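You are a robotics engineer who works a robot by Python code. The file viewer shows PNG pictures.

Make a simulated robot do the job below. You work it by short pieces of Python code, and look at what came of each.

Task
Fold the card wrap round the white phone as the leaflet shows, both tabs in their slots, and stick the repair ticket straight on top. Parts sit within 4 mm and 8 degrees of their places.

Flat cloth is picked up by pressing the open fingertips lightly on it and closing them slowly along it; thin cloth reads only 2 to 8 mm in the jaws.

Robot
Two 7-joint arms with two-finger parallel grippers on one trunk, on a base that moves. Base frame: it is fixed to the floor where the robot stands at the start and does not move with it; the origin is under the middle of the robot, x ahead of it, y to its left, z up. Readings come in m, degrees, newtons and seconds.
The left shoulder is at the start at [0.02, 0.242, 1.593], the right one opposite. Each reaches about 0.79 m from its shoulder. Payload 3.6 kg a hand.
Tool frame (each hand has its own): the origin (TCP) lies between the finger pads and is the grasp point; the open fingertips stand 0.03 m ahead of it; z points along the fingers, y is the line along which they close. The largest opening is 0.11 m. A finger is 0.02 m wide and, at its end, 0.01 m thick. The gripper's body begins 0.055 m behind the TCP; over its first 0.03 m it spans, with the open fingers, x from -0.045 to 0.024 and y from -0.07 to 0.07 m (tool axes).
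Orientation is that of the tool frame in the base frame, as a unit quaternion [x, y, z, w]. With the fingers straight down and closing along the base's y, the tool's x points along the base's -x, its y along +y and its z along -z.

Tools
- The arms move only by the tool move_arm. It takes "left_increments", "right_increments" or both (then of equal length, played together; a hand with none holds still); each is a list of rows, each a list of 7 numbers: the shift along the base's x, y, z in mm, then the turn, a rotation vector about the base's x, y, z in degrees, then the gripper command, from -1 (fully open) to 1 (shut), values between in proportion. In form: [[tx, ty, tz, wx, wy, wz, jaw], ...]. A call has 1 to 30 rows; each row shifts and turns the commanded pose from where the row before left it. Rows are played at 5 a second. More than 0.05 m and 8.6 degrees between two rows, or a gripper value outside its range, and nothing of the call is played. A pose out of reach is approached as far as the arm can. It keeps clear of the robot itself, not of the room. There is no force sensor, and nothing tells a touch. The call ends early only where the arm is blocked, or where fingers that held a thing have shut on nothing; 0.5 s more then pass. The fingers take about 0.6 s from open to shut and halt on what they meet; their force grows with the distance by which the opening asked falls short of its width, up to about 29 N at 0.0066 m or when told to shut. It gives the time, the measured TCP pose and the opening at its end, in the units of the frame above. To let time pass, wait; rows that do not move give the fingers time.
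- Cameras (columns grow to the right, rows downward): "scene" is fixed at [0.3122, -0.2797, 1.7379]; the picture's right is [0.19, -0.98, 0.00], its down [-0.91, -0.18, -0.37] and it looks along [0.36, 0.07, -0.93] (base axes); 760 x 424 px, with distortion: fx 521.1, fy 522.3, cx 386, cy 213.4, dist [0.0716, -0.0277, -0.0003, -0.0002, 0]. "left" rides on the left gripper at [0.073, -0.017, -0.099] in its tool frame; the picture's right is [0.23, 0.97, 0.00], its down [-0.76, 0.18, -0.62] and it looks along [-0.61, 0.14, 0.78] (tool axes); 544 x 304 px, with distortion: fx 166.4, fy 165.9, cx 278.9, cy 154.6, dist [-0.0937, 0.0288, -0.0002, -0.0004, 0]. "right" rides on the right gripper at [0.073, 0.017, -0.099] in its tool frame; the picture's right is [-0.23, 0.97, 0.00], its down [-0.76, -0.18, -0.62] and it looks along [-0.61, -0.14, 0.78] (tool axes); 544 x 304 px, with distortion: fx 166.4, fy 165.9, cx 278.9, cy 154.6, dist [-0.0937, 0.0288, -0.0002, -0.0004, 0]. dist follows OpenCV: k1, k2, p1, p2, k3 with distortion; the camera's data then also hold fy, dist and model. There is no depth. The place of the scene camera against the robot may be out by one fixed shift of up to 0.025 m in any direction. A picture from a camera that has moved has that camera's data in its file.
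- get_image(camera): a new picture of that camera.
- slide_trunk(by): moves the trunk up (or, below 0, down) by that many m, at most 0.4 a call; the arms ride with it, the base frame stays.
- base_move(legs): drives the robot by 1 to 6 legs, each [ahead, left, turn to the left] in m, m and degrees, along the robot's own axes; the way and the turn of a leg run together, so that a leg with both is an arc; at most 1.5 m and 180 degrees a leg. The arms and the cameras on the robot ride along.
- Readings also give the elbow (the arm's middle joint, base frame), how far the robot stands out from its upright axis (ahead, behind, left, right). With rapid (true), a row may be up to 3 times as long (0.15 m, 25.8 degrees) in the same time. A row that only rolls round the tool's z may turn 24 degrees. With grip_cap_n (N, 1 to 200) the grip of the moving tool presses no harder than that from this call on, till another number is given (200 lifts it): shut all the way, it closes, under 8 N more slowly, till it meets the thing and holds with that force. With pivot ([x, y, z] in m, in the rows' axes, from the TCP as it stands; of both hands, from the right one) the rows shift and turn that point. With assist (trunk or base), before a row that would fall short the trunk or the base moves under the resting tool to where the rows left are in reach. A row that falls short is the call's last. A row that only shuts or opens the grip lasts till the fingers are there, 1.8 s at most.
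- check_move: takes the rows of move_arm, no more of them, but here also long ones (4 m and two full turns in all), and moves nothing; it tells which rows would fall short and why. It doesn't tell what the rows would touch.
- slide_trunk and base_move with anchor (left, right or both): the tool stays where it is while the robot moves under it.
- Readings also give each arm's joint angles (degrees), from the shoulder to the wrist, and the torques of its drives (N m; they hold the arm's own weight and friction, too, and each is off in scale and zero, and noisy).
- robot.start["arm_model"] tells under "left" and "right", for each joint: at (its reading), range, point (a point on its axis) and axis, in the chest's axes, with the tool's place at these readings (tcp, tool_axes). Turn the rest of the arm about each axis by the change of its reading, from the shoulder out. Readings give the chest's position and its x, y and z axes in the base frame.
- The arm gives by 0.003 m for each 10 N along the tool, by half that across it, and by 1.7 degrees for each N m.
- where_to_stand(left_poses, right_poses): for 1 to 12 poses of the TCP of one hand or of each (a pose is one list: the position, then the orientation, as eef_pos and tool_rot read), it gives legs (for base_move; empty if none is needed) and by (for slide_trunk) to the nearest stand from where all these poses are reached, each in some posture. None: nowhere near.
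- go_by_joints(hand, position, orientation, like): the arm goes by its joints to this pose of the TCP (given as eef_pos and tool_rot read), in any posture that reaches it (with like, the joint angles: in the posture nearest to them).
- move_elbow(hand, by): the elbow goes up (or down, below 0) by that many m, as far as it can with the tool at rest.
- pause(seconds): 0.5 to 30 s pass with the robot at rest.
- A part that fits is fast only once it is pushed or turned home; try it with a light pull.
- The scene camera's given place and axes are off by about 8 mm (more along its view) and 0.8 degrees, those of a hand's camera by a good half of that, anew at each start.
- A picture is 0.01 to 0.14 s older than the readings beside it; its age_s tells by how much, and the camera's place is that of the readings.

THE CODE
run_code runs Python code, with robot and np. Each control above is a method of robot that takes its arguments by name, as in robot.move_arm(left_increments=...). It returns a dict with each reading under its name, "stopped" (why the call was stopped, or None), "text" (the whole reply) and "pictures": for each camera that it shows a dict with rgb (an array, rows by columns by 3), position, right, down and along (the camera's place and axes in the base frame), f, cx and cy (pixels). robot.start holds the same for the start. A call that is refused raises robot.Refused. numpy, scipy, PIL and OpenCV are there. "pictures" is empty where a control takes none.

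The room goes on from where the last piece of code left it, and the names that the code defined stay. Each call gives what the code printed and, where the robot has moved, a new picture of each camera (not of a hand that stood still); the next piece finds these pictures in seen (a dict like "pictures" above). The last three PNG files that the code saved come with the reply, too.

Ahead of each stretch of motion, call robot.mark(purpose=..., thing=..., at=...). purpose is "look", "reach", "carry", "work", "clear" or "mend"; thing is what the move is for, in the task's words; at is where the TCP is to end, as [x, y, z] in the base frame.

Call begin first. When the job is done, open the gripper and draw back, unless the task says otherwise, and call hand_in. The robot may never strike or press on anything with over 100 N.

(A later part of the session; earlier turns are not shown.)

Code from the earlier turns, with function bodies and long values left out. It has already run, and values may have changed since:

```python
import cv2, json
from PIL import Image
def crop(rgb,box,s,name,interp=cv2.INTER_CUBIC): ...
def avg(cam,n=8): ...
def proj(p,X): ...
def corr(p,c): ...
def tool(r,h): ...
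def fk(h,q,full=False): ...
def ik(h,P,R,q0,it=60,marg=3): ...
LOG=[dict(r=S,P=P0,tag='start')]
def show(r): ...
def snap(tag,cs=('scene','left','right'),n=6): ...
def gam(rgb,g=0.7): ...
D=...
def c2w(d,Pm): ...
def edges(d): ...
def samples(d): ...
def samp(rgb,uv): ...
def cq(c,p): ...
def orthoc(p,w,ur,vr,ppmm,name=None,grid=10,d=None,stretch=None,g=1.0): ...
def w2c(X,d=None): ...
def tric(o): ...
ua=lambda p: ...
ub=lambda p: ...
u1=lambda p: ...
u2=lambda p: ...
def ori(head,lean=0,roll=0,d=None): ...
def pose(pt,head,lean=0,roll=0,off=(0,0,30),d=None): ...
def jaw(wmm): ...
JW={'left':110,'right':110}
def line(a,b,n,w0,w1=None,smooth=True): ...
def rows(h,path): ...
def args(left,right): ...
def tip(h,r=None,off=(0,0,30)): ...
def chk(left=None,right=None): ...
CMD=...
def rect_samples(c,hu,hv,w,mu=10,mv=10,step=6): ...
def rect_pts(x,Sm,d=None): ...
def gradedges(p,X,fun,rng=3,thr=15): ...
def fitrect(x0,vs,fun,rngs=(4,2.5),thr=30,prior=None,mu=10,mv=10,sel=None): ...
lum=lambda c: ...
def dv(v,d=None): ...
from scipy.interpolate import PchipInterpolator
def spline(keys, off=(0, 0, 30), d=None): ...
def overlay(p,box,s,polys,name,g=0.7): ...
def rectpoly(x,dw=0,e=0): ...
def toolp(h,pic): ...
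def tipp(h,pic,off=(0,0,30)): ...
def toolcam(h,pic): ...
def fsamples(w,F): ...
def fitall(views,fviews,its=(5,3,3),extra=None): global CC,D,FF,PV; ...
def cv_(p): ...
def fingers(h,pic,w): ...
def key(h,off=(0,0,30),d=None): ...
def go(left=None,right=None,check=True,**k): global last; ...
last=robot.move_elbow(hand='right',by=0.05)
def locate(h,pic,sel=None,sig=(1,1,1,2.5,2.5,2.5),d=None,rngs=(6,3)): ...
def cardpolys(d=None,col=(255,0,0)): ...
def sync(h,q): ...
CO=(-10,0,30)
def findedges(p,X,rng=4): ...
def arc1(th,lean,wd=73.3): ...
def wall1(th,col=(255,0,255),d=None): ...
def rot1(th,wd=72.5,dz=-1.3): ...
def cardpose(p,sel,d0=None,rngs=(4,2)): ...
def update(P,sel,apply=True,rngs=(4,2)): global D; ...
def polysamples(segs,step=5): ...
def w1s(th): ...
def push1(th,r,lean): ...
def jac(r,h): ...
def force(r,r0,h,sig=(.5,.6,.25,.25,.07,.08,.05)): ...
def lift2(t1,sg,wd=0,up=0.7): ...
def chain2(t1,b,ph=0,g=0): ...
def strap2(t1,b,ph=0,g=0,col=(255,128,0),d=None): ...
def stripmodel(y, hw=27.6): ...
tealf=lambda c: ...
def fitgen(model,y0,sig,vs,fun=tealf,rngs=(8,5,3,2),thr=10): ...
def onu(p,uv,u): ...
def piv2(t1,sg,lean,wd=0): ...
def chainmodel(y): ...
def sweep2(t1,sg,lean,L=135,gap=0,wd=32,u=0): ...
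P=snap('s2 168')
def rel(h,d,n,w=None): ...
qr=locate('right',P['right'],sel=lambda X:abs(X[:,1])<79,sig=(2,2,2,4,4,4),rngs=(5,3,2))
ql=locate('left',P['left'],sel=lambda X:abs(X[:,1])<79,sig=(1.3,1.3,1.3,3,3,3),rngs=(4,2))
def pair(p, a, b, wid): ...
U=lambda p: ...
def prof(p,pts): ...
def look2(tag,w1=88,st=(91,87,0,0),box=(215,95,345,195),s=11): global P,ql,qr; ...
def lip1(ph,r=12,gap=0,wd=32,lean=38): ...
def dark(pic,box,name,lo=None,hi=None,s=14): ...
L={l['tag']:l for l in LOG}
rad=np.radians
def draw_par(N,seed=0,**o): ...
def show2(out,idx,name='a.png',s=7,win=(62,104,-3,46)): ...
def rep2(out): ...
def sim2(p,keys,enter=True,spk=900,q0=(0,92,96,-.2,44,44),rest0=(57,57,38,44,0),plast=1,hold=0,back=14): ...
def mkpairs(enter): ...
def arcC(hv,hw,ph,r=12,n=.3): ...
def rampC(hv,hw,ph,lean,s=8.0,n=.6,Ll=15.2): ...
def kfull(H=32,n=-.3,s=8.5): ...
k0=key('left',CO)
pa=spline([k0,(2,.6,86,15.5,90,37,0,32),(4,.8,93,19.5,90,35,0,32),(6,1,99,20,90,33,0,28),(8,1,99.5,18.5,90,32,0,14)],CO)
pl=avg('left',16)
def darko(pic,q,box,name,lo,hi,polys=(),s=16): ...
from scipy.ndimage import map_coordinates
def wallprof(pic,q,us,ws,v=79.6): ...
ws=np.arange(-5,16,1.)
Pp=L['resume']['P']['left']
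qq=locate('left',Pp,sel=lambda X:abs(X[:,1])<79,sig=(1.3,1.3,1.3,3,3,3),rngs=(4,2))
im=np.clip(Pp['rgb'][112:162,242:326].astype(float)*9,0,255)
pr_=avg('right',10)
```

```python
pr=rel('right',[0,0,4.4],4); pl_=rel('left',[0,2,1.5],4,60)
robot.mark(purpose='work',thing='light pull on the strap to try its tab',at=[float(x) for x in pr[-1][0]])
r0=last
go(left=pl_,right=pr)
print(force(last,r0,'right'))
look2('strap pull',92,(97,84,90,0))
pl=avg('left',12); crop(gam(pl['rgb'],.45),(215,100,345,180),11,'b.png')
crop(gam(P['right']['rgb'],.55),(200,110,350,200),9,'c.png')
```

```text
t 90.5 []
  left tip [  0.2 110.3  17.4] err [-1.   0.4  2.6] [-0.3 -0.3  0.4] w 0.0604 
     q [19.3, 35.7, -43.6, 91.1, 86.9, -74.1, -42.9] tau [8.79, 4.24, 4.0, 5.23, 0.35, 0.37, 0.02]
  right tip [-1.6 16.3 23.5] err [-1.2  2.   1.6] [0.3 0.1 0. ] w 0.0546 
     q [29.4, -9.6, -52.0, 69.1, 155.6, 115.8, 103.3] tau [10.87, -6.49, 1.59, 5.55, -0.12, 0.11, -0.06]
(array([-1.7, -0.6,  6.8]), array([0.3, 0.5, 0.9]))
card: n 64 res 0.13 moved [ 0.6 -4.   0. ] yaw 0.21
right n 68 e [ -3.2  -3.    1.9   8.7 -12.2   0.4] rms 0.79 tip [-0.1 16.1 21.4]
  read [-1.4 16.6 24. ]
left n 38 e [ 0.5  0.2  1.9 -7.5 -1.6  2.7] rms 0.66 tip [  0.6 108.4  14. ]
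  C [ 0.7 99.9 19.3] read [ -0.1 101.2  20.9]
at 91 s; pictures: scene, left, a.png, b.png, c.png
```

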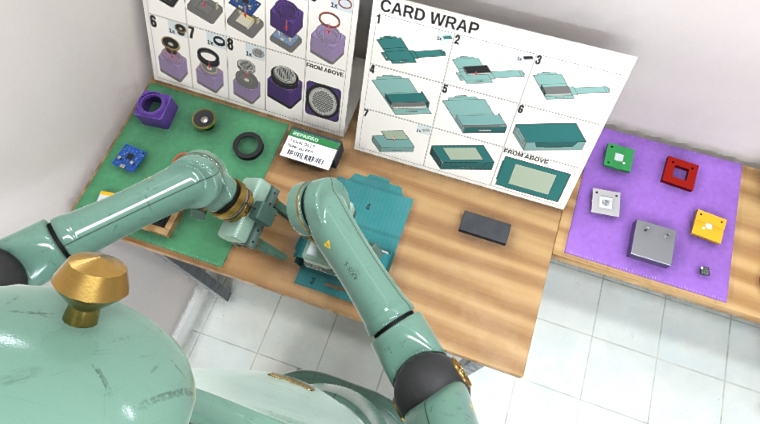

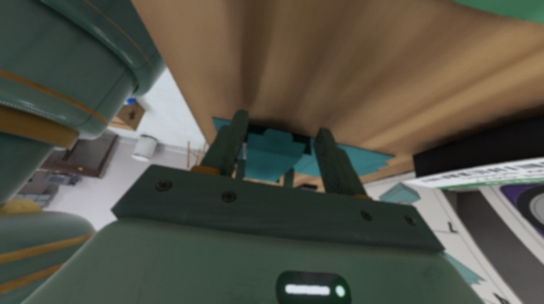

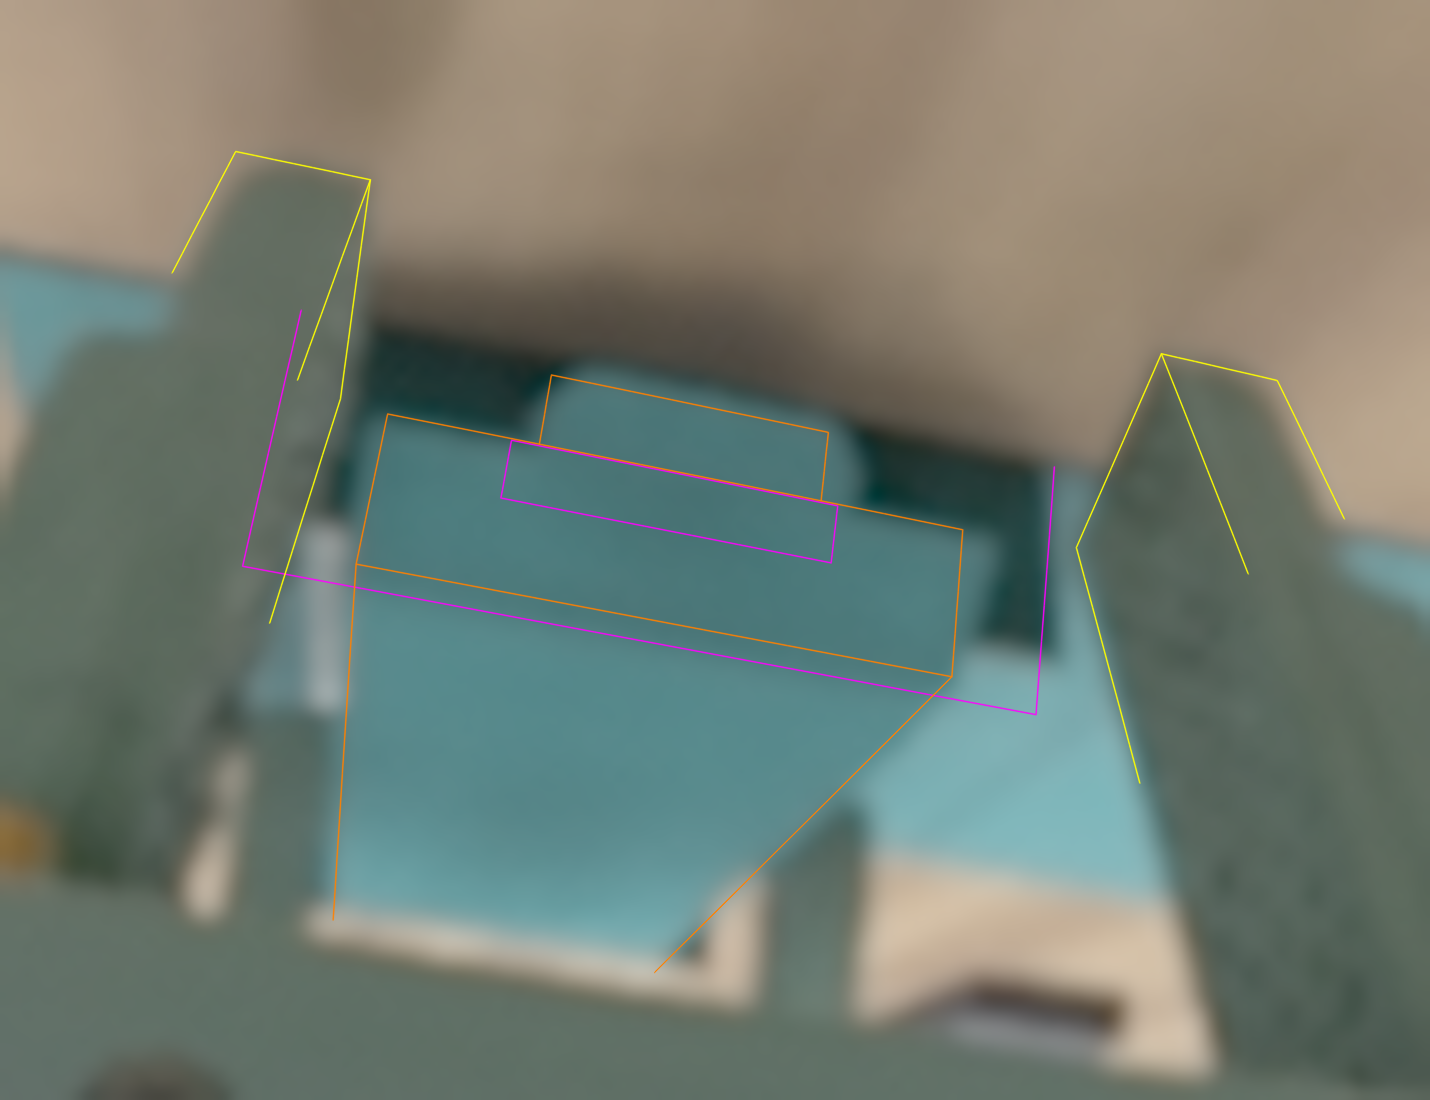

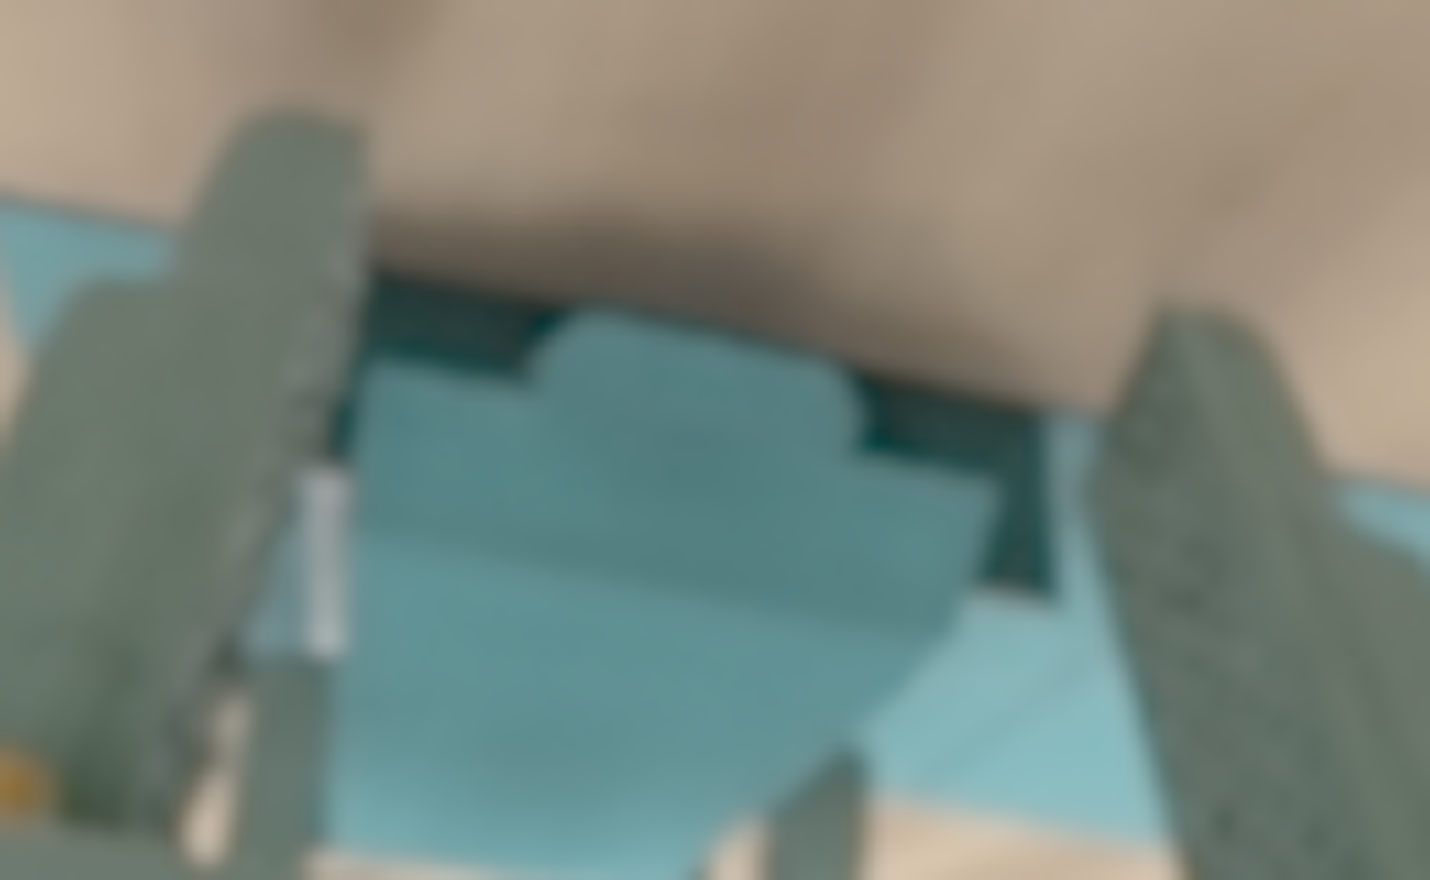

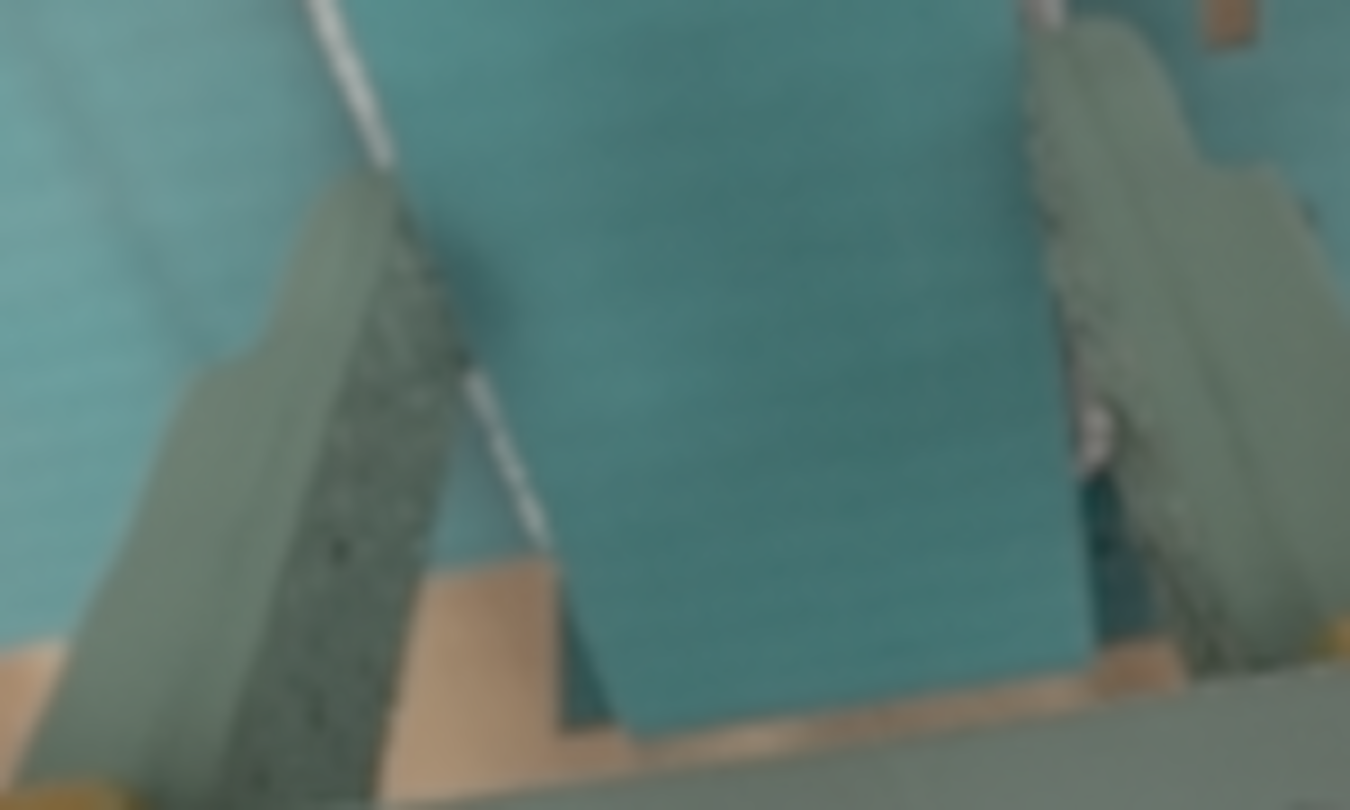

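```python
def lippoly(hv,hw,ph,g=0,u0=0,col=(255,128,0),t=1.4):
    z0=hv+1j*hw; e=np.exp(-1j*rad(ph)); e2=np.exp(-1j*rad(ph+g)); a=z0+1j*e*t; b=a+15.2*e; c=z0+15.2*e+1j*e2*t; d=c+7.4*e2; m=c+3.5*e2
    f=lambda u,z:[u0+u,z.real,z.imag]
    return [(c2w(D,[f(-27.5,a),f(-27.5,b),f(-14,b),f(-14,m),f(-10.5,d),f(10.5,d),f(14,m),f(14,b),f(27.5,b),f(27.5,a),f(-27.5,a)]),col)]
overlay(cq('left',ql),(215,100,345,180),11,lippoly(81.5,29.5,42)+wall1(68),'a.png',.45)
overlay(cq('right',qr),(240,150,345,200),13,lippoly(81.5,29.5,42)+wall1(68),'b.png',.55)
overlay(cq('scene',P['scene']),(275,215,345,285),14,lippoly(81.5,29.5,42)+wall1(68),'c.png',.7)
```

```text
at 91 s; pictures: a.png, b.png, c.png
```

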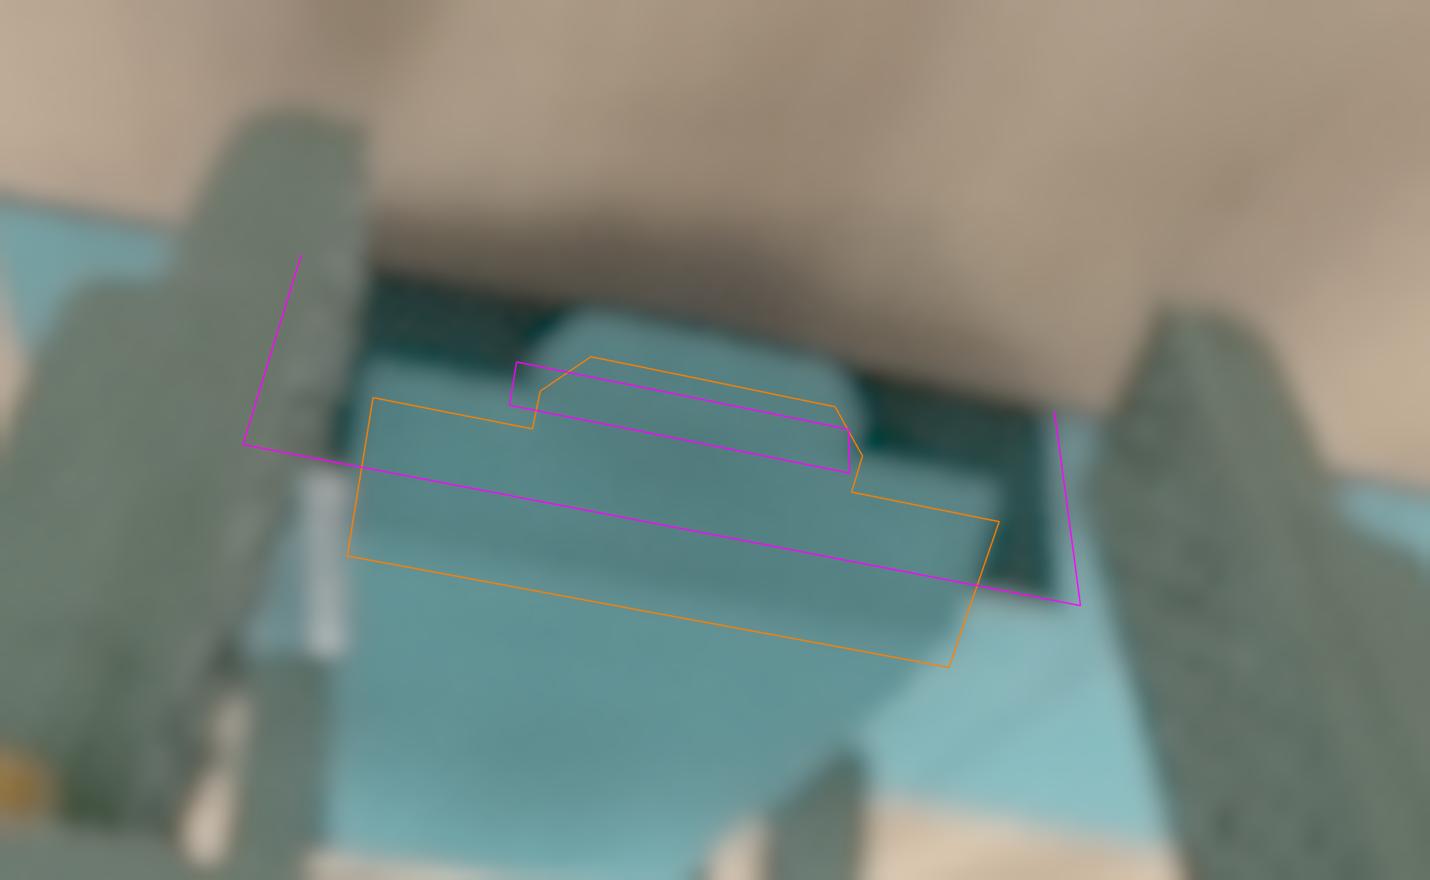

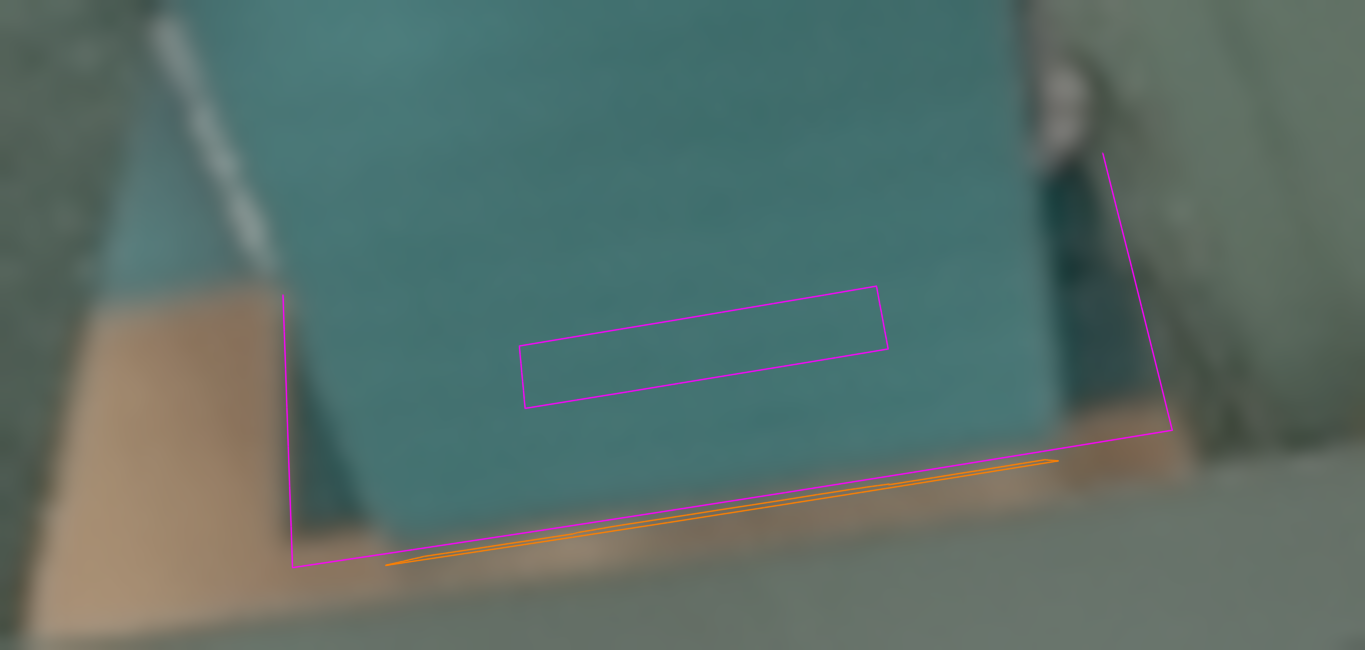

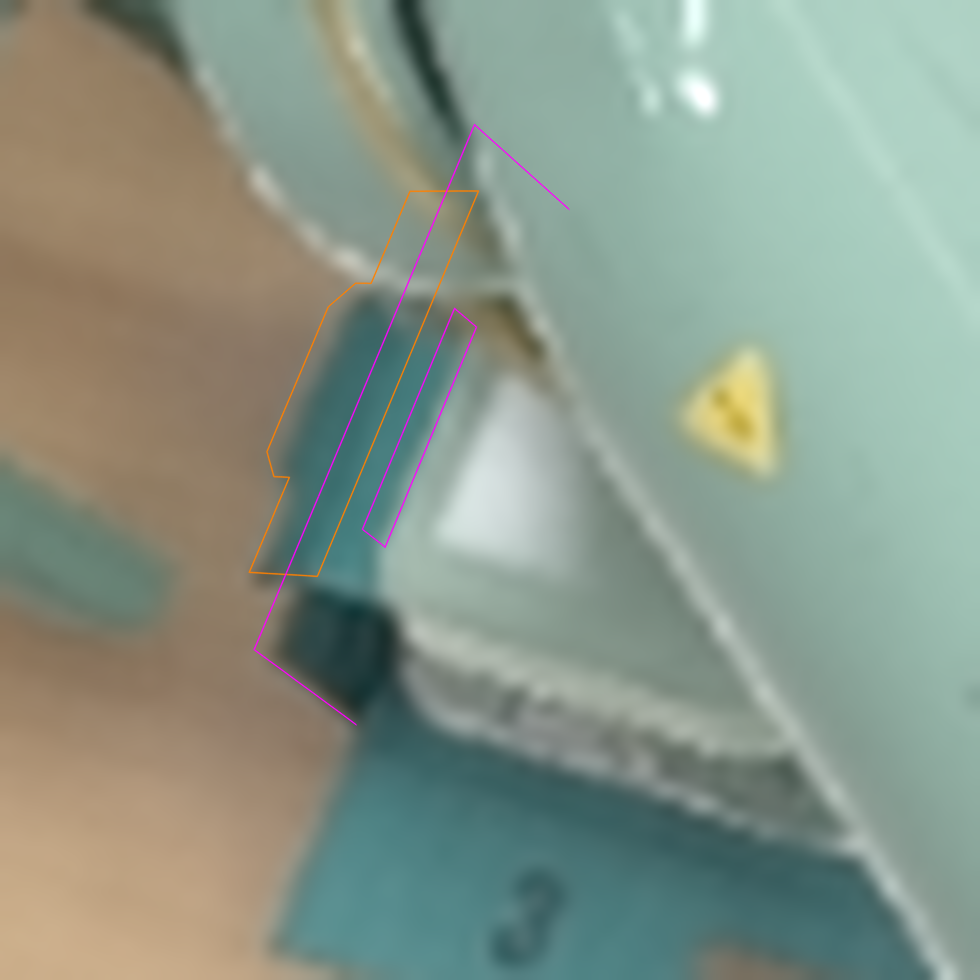

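```python
L={l['tag']:l for l in LOG}; Dnow=dict(D)
def state(tag):
    Pq=L[tag]['P']; update(Pq,lambda X:(abs(X[:,1])<79))
    a=cq('right',locate('right',Pq['right'],sel=lambda X:abs(X[:,1])<79,sig=(2,2,2,4,4,4),rngs=(5,3,2)))
    b=cq('left',locate('left',Pq['left'],sel=lambda X:abs(X[:,1])<79,sig=(1.3,1.3,1.3,3,3,3),rngs=(4,2)))
    return b,a,cq('scene',Pq['scene'])
def edgeray(q,us,z0,z1,fun,n=61):
    ts=np.linspace(0,1,n); zs=z0+(z1-z0)*ts
    X=c2w(D,np.array([[[u,z.real,z.imag] for u in us] for z in zs])); uv=proj(q,X)
    col=np.stack([map_coordinates(q['rgb'][...,c].astype(float),[uv[...,1],uv[...,0]],order=3).mean(1) for c in range(3)],1)
    f=fun(col); g=abs(np.gradient(f)); k=g[3:-3].argmax()+3; sl=slice(max(0,k-6),k+7); wg=np.maximum(g[sl]-.5*g[k],0)
    z=(zs[sl]*wg).sum()/wg.sum(); c=w2c(q['position']); return c[1]+1j*c[2],z
def meet(*rs):
    A=[];b=[]
    for c,z in rs: n=1j*(z-c)/abs(z-c); A.append([n.real,n.imag]); b.append((n.conjugate()*z).real)
    x=np.linalg.lstsq(np.array(A),np.array(b),rcond=None)[0]; return x.round(1),(np.array(A)@x-b).round(1)
G=lambda c:c[:,1]; Rd=lambda c:c[:,0]; TT=lambda c:c[:,0]-.35*(c[:,1]+c[:,2])
for tag in('lip 50','lip free','strap pull'):
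    l_,r_,s_=state(tag); print(tag)
    a=edgeray(l_,np.arange(0,8),82+21j,82+33j,G); b=edgeray(r_,np.arange(-15,15),78+23j,87+32j,TT)
    print(' hinge outer',meet(a,b))
    c=edgeray(l_,np.arange(-33,-30) if tag!='strap pull' else np.arange(31,36),82+19j,82+31j,G); d=edgeray(r_,np.arange(32,36),75+20j,87+30j,TT); e=edgeray(s_,np.arange(-35,-30),73+25j,90+25j,TT)
    print(' wall top',meet(c,d),meet(c,d,e),meet(d,e))
    if tag=='strap pull':
        a=edgeray(l_,np.arange(17,25),90+10j,96+22j,G); e=edgeray(s_,np.arange(-25,-17),87+16j,100+16j,TT); print(' lip end',meet(a,e))
        a=edgeray(l_,np.arange(-8,8),96+7j,100+15j,G); e=edgeray(s_,np.arange(-8,8),91+10j,104+10j,TT); print(' tab end',meet(a,e))
print(D==Dnow)
for t in('strap on wall2','lip 50','lip 97','lip free','strap pull'): print(t,L[t]['r']['left_joint torques'],force(L[t]['r'],L['lip free']['r'],'left')[0])
```

```text
card: n 64 res 0.08 moved [ 0.8 -3.5  0. ] yaw 0.15
right n 69 e [-2.8 -1.2  0.1  1.4 -8.8 -2.5] rms 0.67 tip [-0.1 15.  20.3]
left n 66 e [ 1.4 -0.6  3.  -1.6 -0.4  2.6] rms 0.61 tip [ 0.7 99.5 12.1]
lip 50
 hinge outer (array([81.9, 27.1]), array([-0., -0.]))
 wall top (array([83.1, 19.7]), array([-0.,  0.])) (array([80.2, 19.8]), array([-1. , -1.9,  1.7])) (array([76.9, 25.5]), array([-0.,  0.]))
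card: n 64 res 0.07 moved [ 0.9 -3.5  0. ] yaw 0.17
right n 69 e [-2.8 -1.2  0.2  1.5 -8.7 -2.5] rms 0.67 tip [-0.1 14.9 20.3]
left n 69 e [ 0.8 -0.5  2.7 -1.7  0.3  2.6] rms 0.54 tip [  0.8 107.6  13.1]
lip free
 hinge outer (array([82.5, 26.3]), array([-0.,  0.]))
 wall top (array([77.1, 25.3]), array([-0.,  0.])) (array([77.3, 25.3]), array([ 0.1,  0.1, -0.1])) (array([77.6, 24.9]), array([-0.,  0.]))
card: n 64 res 0.13 moved [ 0.6 -4.   0. ] yaw 0.21
right n 68 e [ -3.2  -3.    1.9   8.7 -12.2   0.4] rms 0.79 tip [-0.1 16.1 21.4]
left n 38 e [ 0.5  0.2  1.9 -7.5 -1.6  2.7] rms 0.66 tip [  0.6 108.4  14. ]
strap pull
 hinge outer (array([82.9, 28.7]), array([ 0., -0.]))
 wall top (array([85.3, 23.9]), array([0., 0.])) (array([85.7, 23.9]), array([ 0.1,  0.3, -0.2])) (array([86.1, 23.2]), array([0., 0.]))
 lip end (array([93.5, 16.7]), array([0., 0.]))
 tab end (array([98.3, 11.1]), array([0., 0.]))
False
strap on wall2 [9.58, 2.21, 3.5, 5.46, 0.6, 0.5, 0.0] [ 0.2 -2.3 -0.6]
lip 50 [8.38, 3.42, 3.36, 4.96, 0.31, 0.39, 0.05] [ 0.4 -1.6 -2.2]
lip 97 [9.3, 1.83, 3.37, 6.43, 0.88, 0.75, 0.1] [ 0.2 -3.9  0.2]
lip free [9.51, 3.46, 3.86, 5.41, 0.3, 0.29, 0.07] [0. 0. 0.]
strap pull [8.79, 4.24, 4.0, 5.23, 0.35, 0.37, 0.02] [ 0.  -0.1 -0. ]
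at 91 s; pictures: none, as the robot has not moved
```

```python
k0=key('left',CO); kr=key('right',(0,0,23.4)); print(np.round(k0,1),np.round(kr,1))
aC=lambda hv,hw,ph:arcC(hv,hw,ph,11.5,1.2)
pa=spline([k0,(3,.8,93.5,21.5,90,36,0,40),(5,.8,*aC(82,27.5,60),90,38,0,40),(7,.8,*aC(81,26.6,78),90,38,0,40),(9,.8,*aC(80,26.2,92),90,38,0,40),(12,.8,78.3,14.8,90,38,0,40)],CO)
u_,v_,w_=kr[1:4]
pr=spline([kr,(3,u_,v_,w_-1,kr[4],-2,0,0),(6,u_,v_-.8,w_-4,kr[4],-2,0,0),(9,u_,v_-2.2,w_-5.6,kr[4],-2,0,0),(12,u_,v_-2.5,w_-6,kr[4],-2,0,0)],(0,0,23.4))
robot.mark(purpose='work',thing="press the strap's tab home in its slot",at=[float(x) for x in pa[-1][0]])
r0=last; Rfree=last
go(left=pa,right=pr)
print(force(last,r0,'left')[0],force(last,r0,'right')[0])
look2('tab1 press',90,(92,89,90,0))
def meas2():
    l_,r_,s_=cq('left',ql),cq('right',qr),cq('scene',P['scene'])
    a=edgeray(l_,np.arange(0,8),81+21j,81+33j,G); b=edgeray(r_,np.arange(-15,15),76+22j,86+32j,TT)
    d=edgeray(r_,np.arange(32,36),73+20j,85+30j,TT); e=edgeray(s_,np.arange(-35,-30),71+25j,88+25j,TT)
    print(' hinge outer',meet(a,b)[0],'wall top',meet(d,e)[0])
meas2()
pl=avg('left',16); dark(pl,(235,105,330,165),'b.png')
crop(gam(P['right']['rgb'],.55),(200,110,350,200),9,'c.png')
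```

```text
[  0.    1.3 102.   20.   90.   32.   -0.   60. ] [  0.    0.   14.9  28.5 -90.4  -2.    0.    0. ]
t 93.1 []
  left tip [-0.6 91.3  8.3] err [-1.5  4.9 -0.2] [ 0.4 -0.3  0.2] w 0.0401 
     q [18.3, 33.0, -42.7, 87.3, 90.1, -71.0, -49.3] tau [9.75, 0.11, 3.06, 6.98, 1.11, 0.95, 0.1]
  right tip [-2.1 15.7 21.9] err [-2.   3.6  5.9] [-0.1  0.2  0.2] w 0.0546 
     q [29.3, -9.6, -51.8, 68.6, 155.4, 115.4, 103.0] tau [7.23, -2.59, 1.05, 2.02, -0.33, -0.24, -0.02]
[ 0.5 -6.  -0.2] [  1.7   0.  -13.5]
card: n 63 res 0.07 moved [ 0.4 -4.3  0. ] yaw 0.27
right n 69 e [-2.2 -0.   2.1 -0.6 -9.1 -1. ] rms 0.67 tip [-0.  14.9 20.3]
  read [-1.1 14.  22. ]
left n 64 e [ 1.3 -0.4  1.8 -0.6 -2.1  1.9] rms 0.56 tip [-1.  88.   7.5]
  C [-0.9 80.1 13.6] read [-2.7 81.3 14.8]
 hinge outer [82.6 26.1] wall top [80.4 25.5]
5.5621875 19.5621875
at 93 s; pictures: scene, left, a.png, b.png, c.png
```

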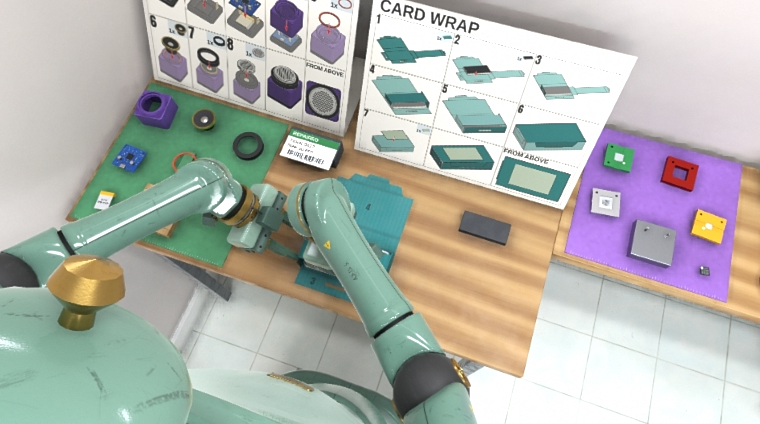

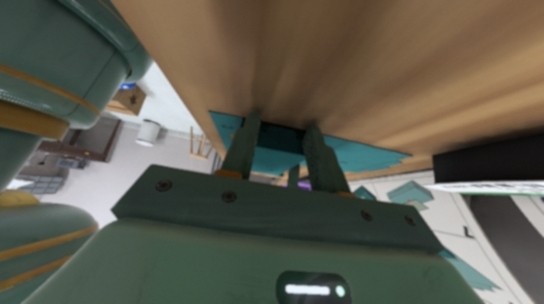

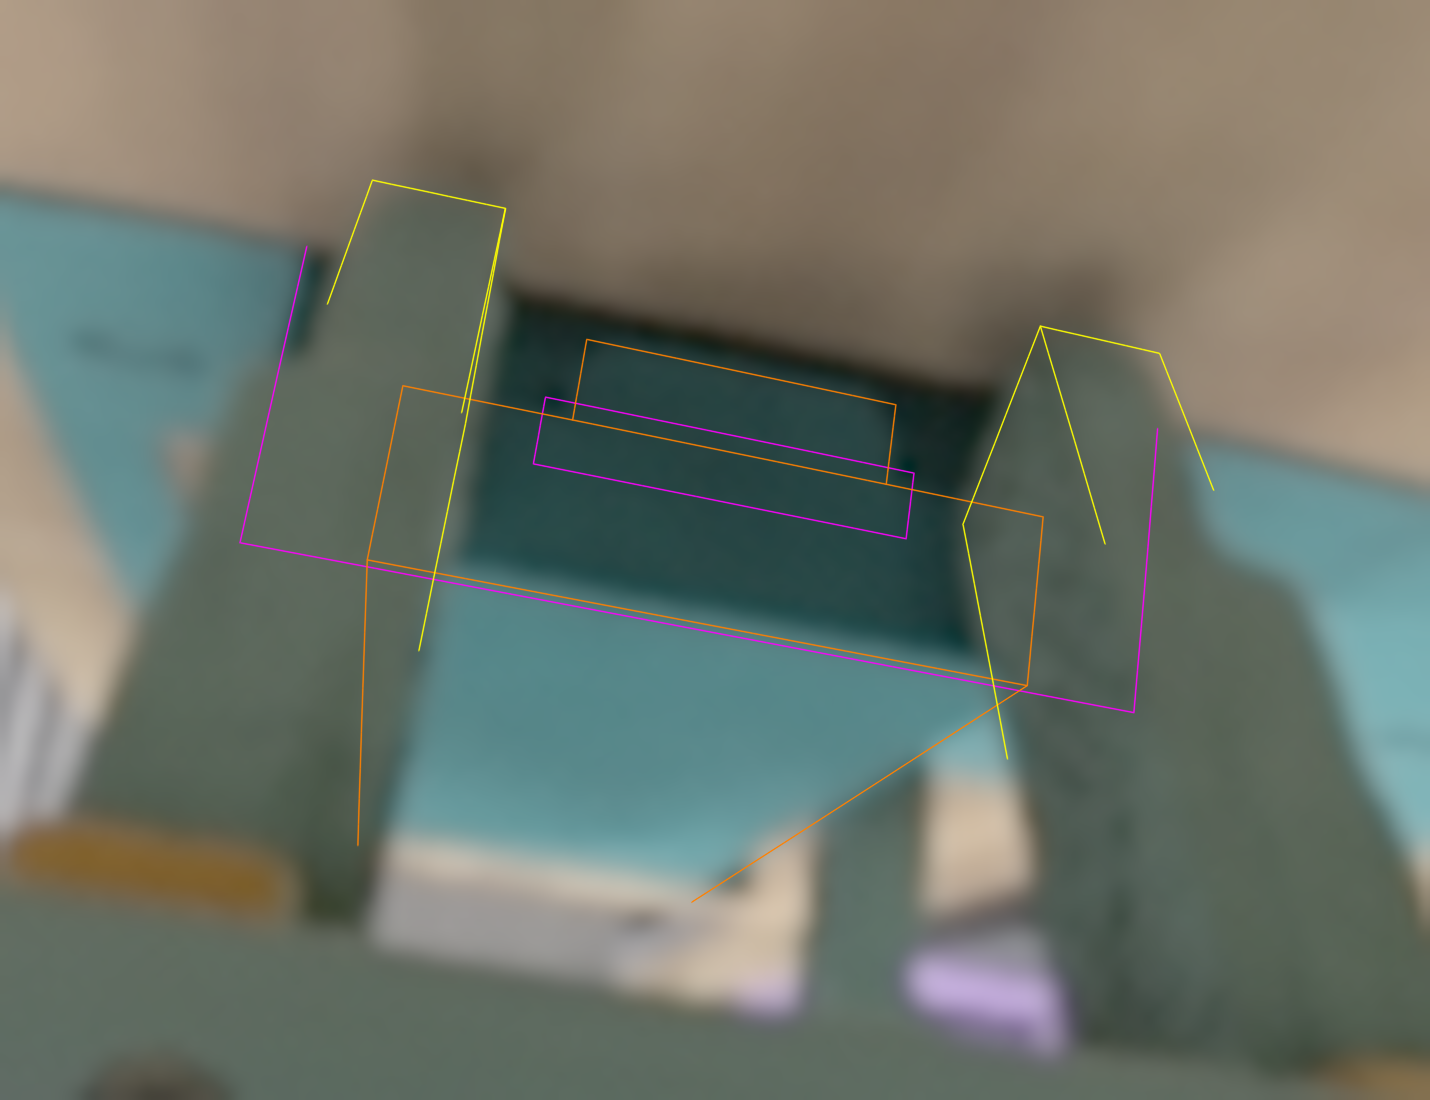

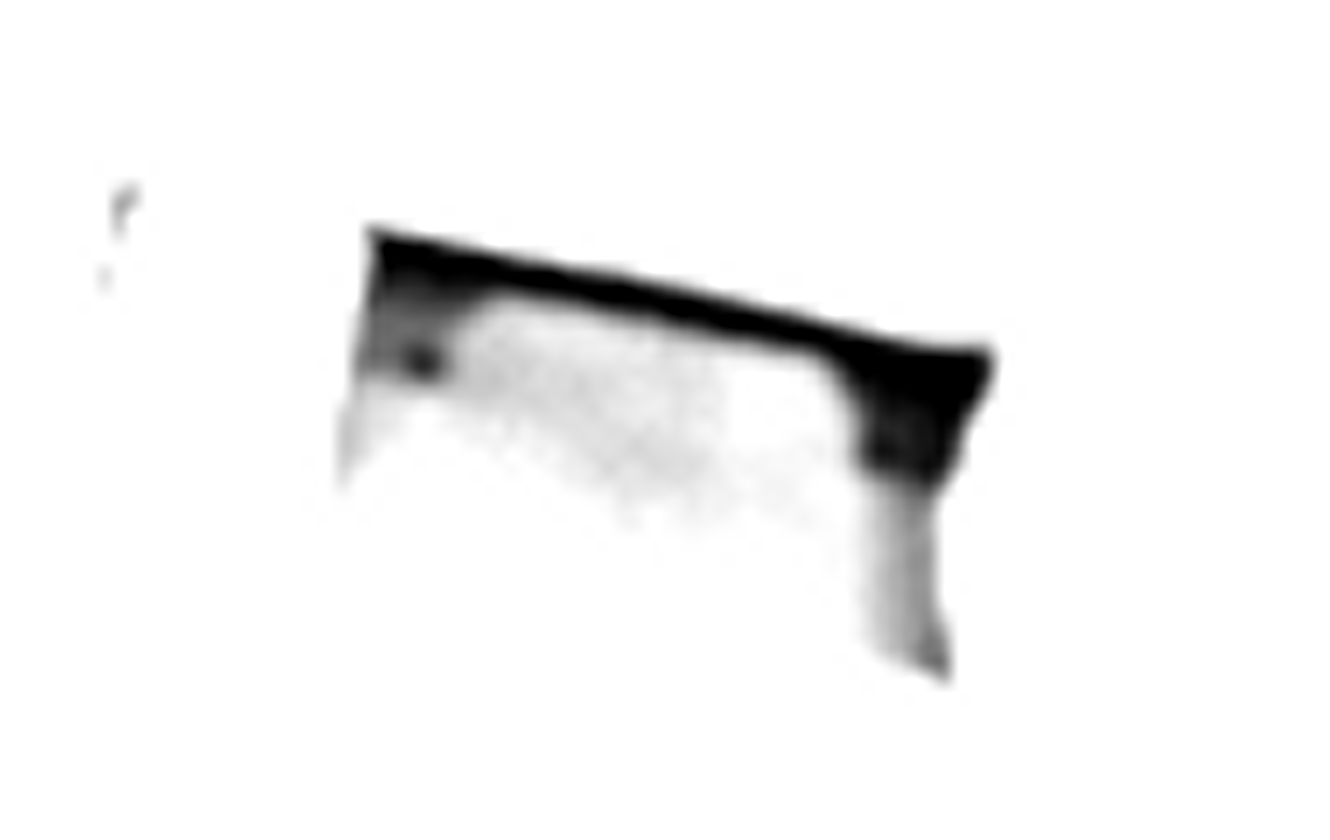

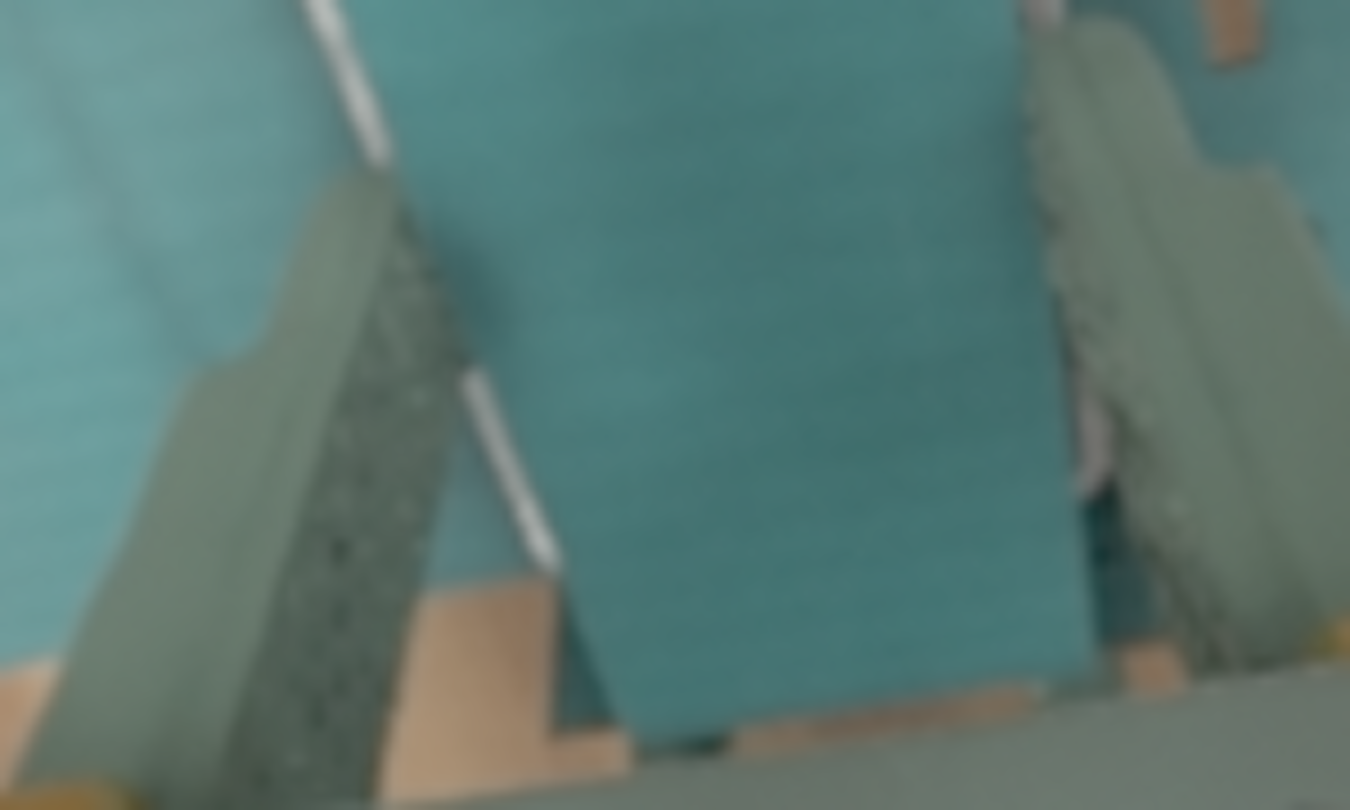

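```python
def tabprof():
    q=cq('left',ql)
    print('w    ',ws)
    for nm,us in(('side ',np.arange(-19,-16)),('mid  ',np.arange(-7,8))): print(nm,wallprof(pl,q,us,ws).round(0))
tabprof()
pa=rel('left',[.5,-2.8,.6],4); pr=rel('right',[0,-2.6,.8],4)
robot.mark(purpose='work',thing="press the strap's tab home in its slot",at=[float(x) for x in pa[-1][0]])
go(left=pa,right=pr)
def look3(tag):
    global pl
    print('F',force(last,Rfree,'left')[0],force(last,Rfree,'right')[0])
    look2(tag,90,(92,89,90,0)); meas2()
    pl=avg('left',16); tabprof()
    im=np.clip(pl['rgb'][108:168,232:332].astype(float)*6,0,255); Image.fromarray(np.clip(cv2.resize(im,None,fx=11,fy=11,interpolation=cv2.INTER_CUBIC),0,255).astype(np.uint8)).save('a.png')
look3('tab1 press2')
```

```text
w     [-5. -4. -3. -2. -1.  0.  1.  2.  3.  4.  5.  6.  7.  8.  9. 10. 11. 12. 13. 14. 15.]
side  [38. 36. 35. 34. 30. 21.  9.  5.  6.  7.  9. 10. 11. 11. 11. 12. 15. 17. 18. 18. 18.]
mid   [32. 30. 28. 27. 24. 16.  7.  5. 11. 16. 19. 19. 18. 18. 18. 18. 18. 18. 18. 18. 19.]
t 94.3 []
  left tip [ 0.1 86.2  9.7] err [-1.5  2.3  0.6] [ 0.5 -0.2  0. ] w 0.0401 
     q [18.6, 32.5, -42.9, 87.2, 89.8, -71.1, -48.9] tau [9.59, 0.63, 3.26, 6.4, 0.94, 0.91, 0.08]
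  right tip [ 0.9 11.4 21.7] err [0.9 1.6 4.9] [-0.1  0.2  0. ] w 0.0546 
     q [28.2, -9.8, -50.0, 69.5, 153.1, 116.4, 101.1] tau [8.6, -5.77, 1.11, 4.01, 0.07, -0.05, -0.05]
F [ 0.9 -5.4 -0.9] [ 0.5  1.7 -7.1]
card: n 62 res 0.07 moved [ 1.3 -8.2  0. ] yaw 0.24
right n 69 e [ -1.5  -0.6   0.3  -0.2 -10.4  -0.6] rms 0.67 tip [-0.1 14.9 20.2]
  read [-0.1 15.2 20.8]
left n 64 e [ 0.1 -1.4  1.4 -1.2 -0.4  3.8] rms 0.59 tip [-0.2 88.1  7.7]
  C [-0.2 80.2 13.8] read [-0.2 81.2 15.7]
 hinge outer [82.5 26.1] wall top [80.9 25. ]
w     [-5. -4. -3. -2. -1.  0.  1.  2.  3.  4.  5.  6.  7.  8.  9. 10. 11. 12. 13. 14. 15.]
side  [37. 35. 34. 33. 30. 21. 10.  6.  8.  9.  9. 10. 10. 11. 11. 12. 15. 17. 17. 17. 17.]
mid   [33. 30. 29. 28. 24. 17.  7.  5. 10. 16. 18. 19. 19. 18. 18. 18. 18. 18. 18. 19. 19.]
at 94 s; pictures: scene, right, left, a.png
```

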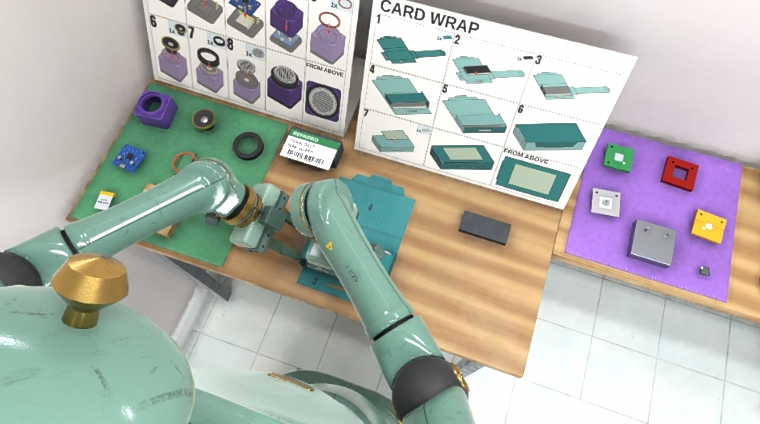

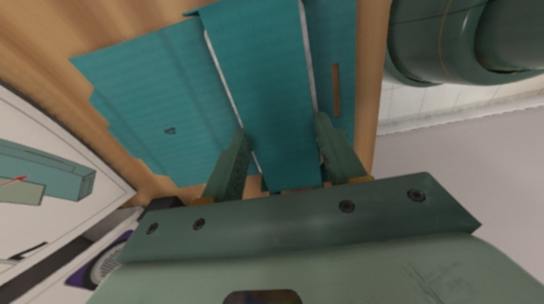

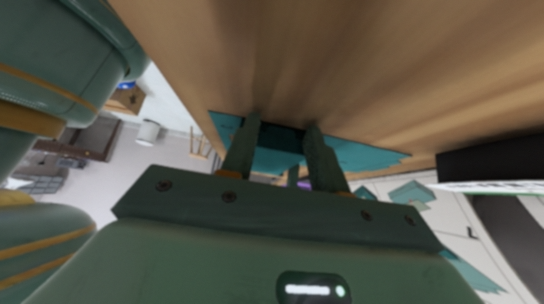

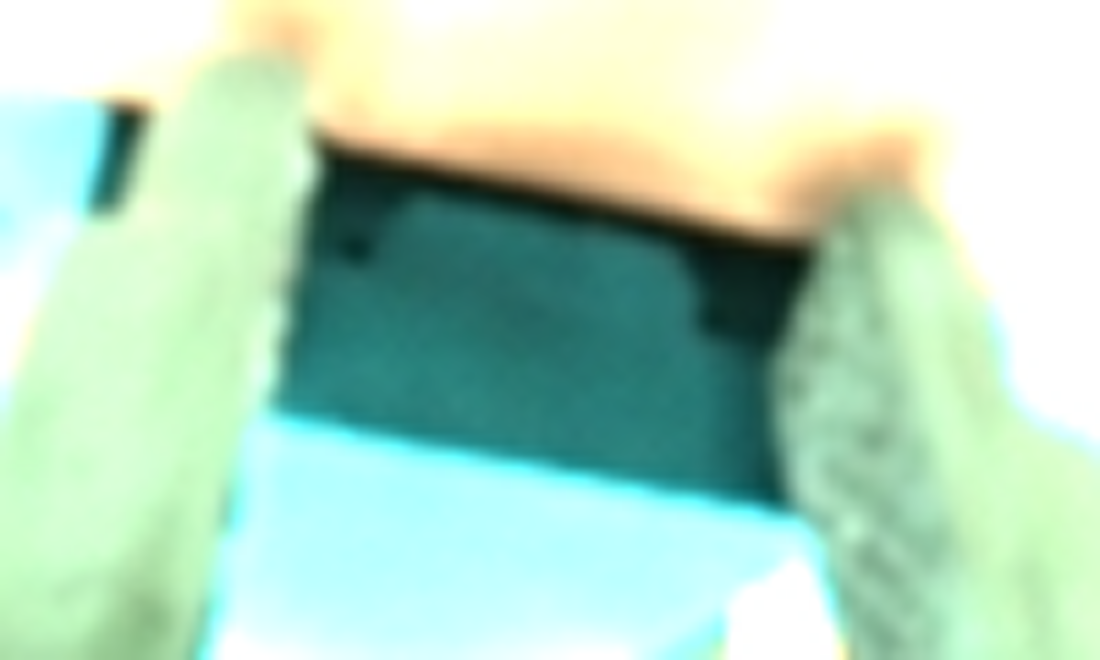

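```python
def rels(h,ks,w=None):
    K=np.array([(0,0,0,0)]+list(ks),float); f=PchipInterpolator(K[:,0],K[:,1:])
    return [(CMD[h][0]+dv(f(i)),CMD[h][1],JW[h] if w is None else w) for i in range(1,int(K[-1,0])+1)]
pa=rels('left',[(2,0,-.1,0),(5,0,-1.5,.3),(8,0,-3.6,.5)]); pr=rels('right',[(2,0,-.2,-2.6),(5,0,-2.0,-2.9),(8,0,-2.2,-3.2)])
robot.mark(purpose='work',thing="press the strap's tab home in its slot",at=[float(x) for x in pa[-1][0]])
go(left=pa,right=pr)
look3('tab1 press3')
```

```text
t 96.0 []
  left tip [-1.3 90.  10.9] err [-2.   5.7  1.3] [ 0.7 -0.2  0. ] w 0.0401 
     q [18.8, 32.4, -43.1, 87.5, 89.2, -71.2, -48.0] tau [9.78, -2.26, 2.72, 8.04, 1.67, 1.45, 0.1]
  right tip [-1.  13.8 22. ] err [-0.2  2.3  8.4] [-0.1  0.2  0.2] w 0.0546 
     q [28.1, -9.6, -49.7, 69.7, 153.0, 116.4, 100.8] tau [4.86, -2.42, 0.4, 0.78, 0.06, -0.15, -0.07]
F [  0.9 -10.1  -0.1] [  0.9   1.7 -19. ]
card: n 62 res 0.09 moved [ 1.3 -9.4  0. ] yaw 0.26
right n 69 e [ -2.   -2.1   0.8   1.2 -10.1  -1.7] rms 0.68 tip [ 0.  15.  20.3]
  read [-0.2 16.1 22.2]
left n 64 e [ 1.2 -0.8  2.6 -0.6 -2.3  3.5] rms 0.59 tip [-0.7 88.   8.5]
  C [-0.7 80.  14.6] read [-2.4 81.9 16.3]
 hinge outer [82.6 26.1] wall top [80.8 25.1]
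w     [-5. -4. -3. -2. -1.  0.  1.  2.  3.  4.  5.  6.  7.  8.  9. 10. 11. 12. 13. 14. 15.]
side  [35. 34. 33. 31. 28. 20. 10.  6.  7.  8.  8.  9.  9. 10. 10. 10. 12. 13. 14. 15. 15.]
mid   [33. 31. 29. 28. 25. 17.  8.  6. 10. 14. 16. 16. 16. 16. 16. 16. 16. 16. 16. 16. 16.]
at 96 s; pictures: scene, a.png
```

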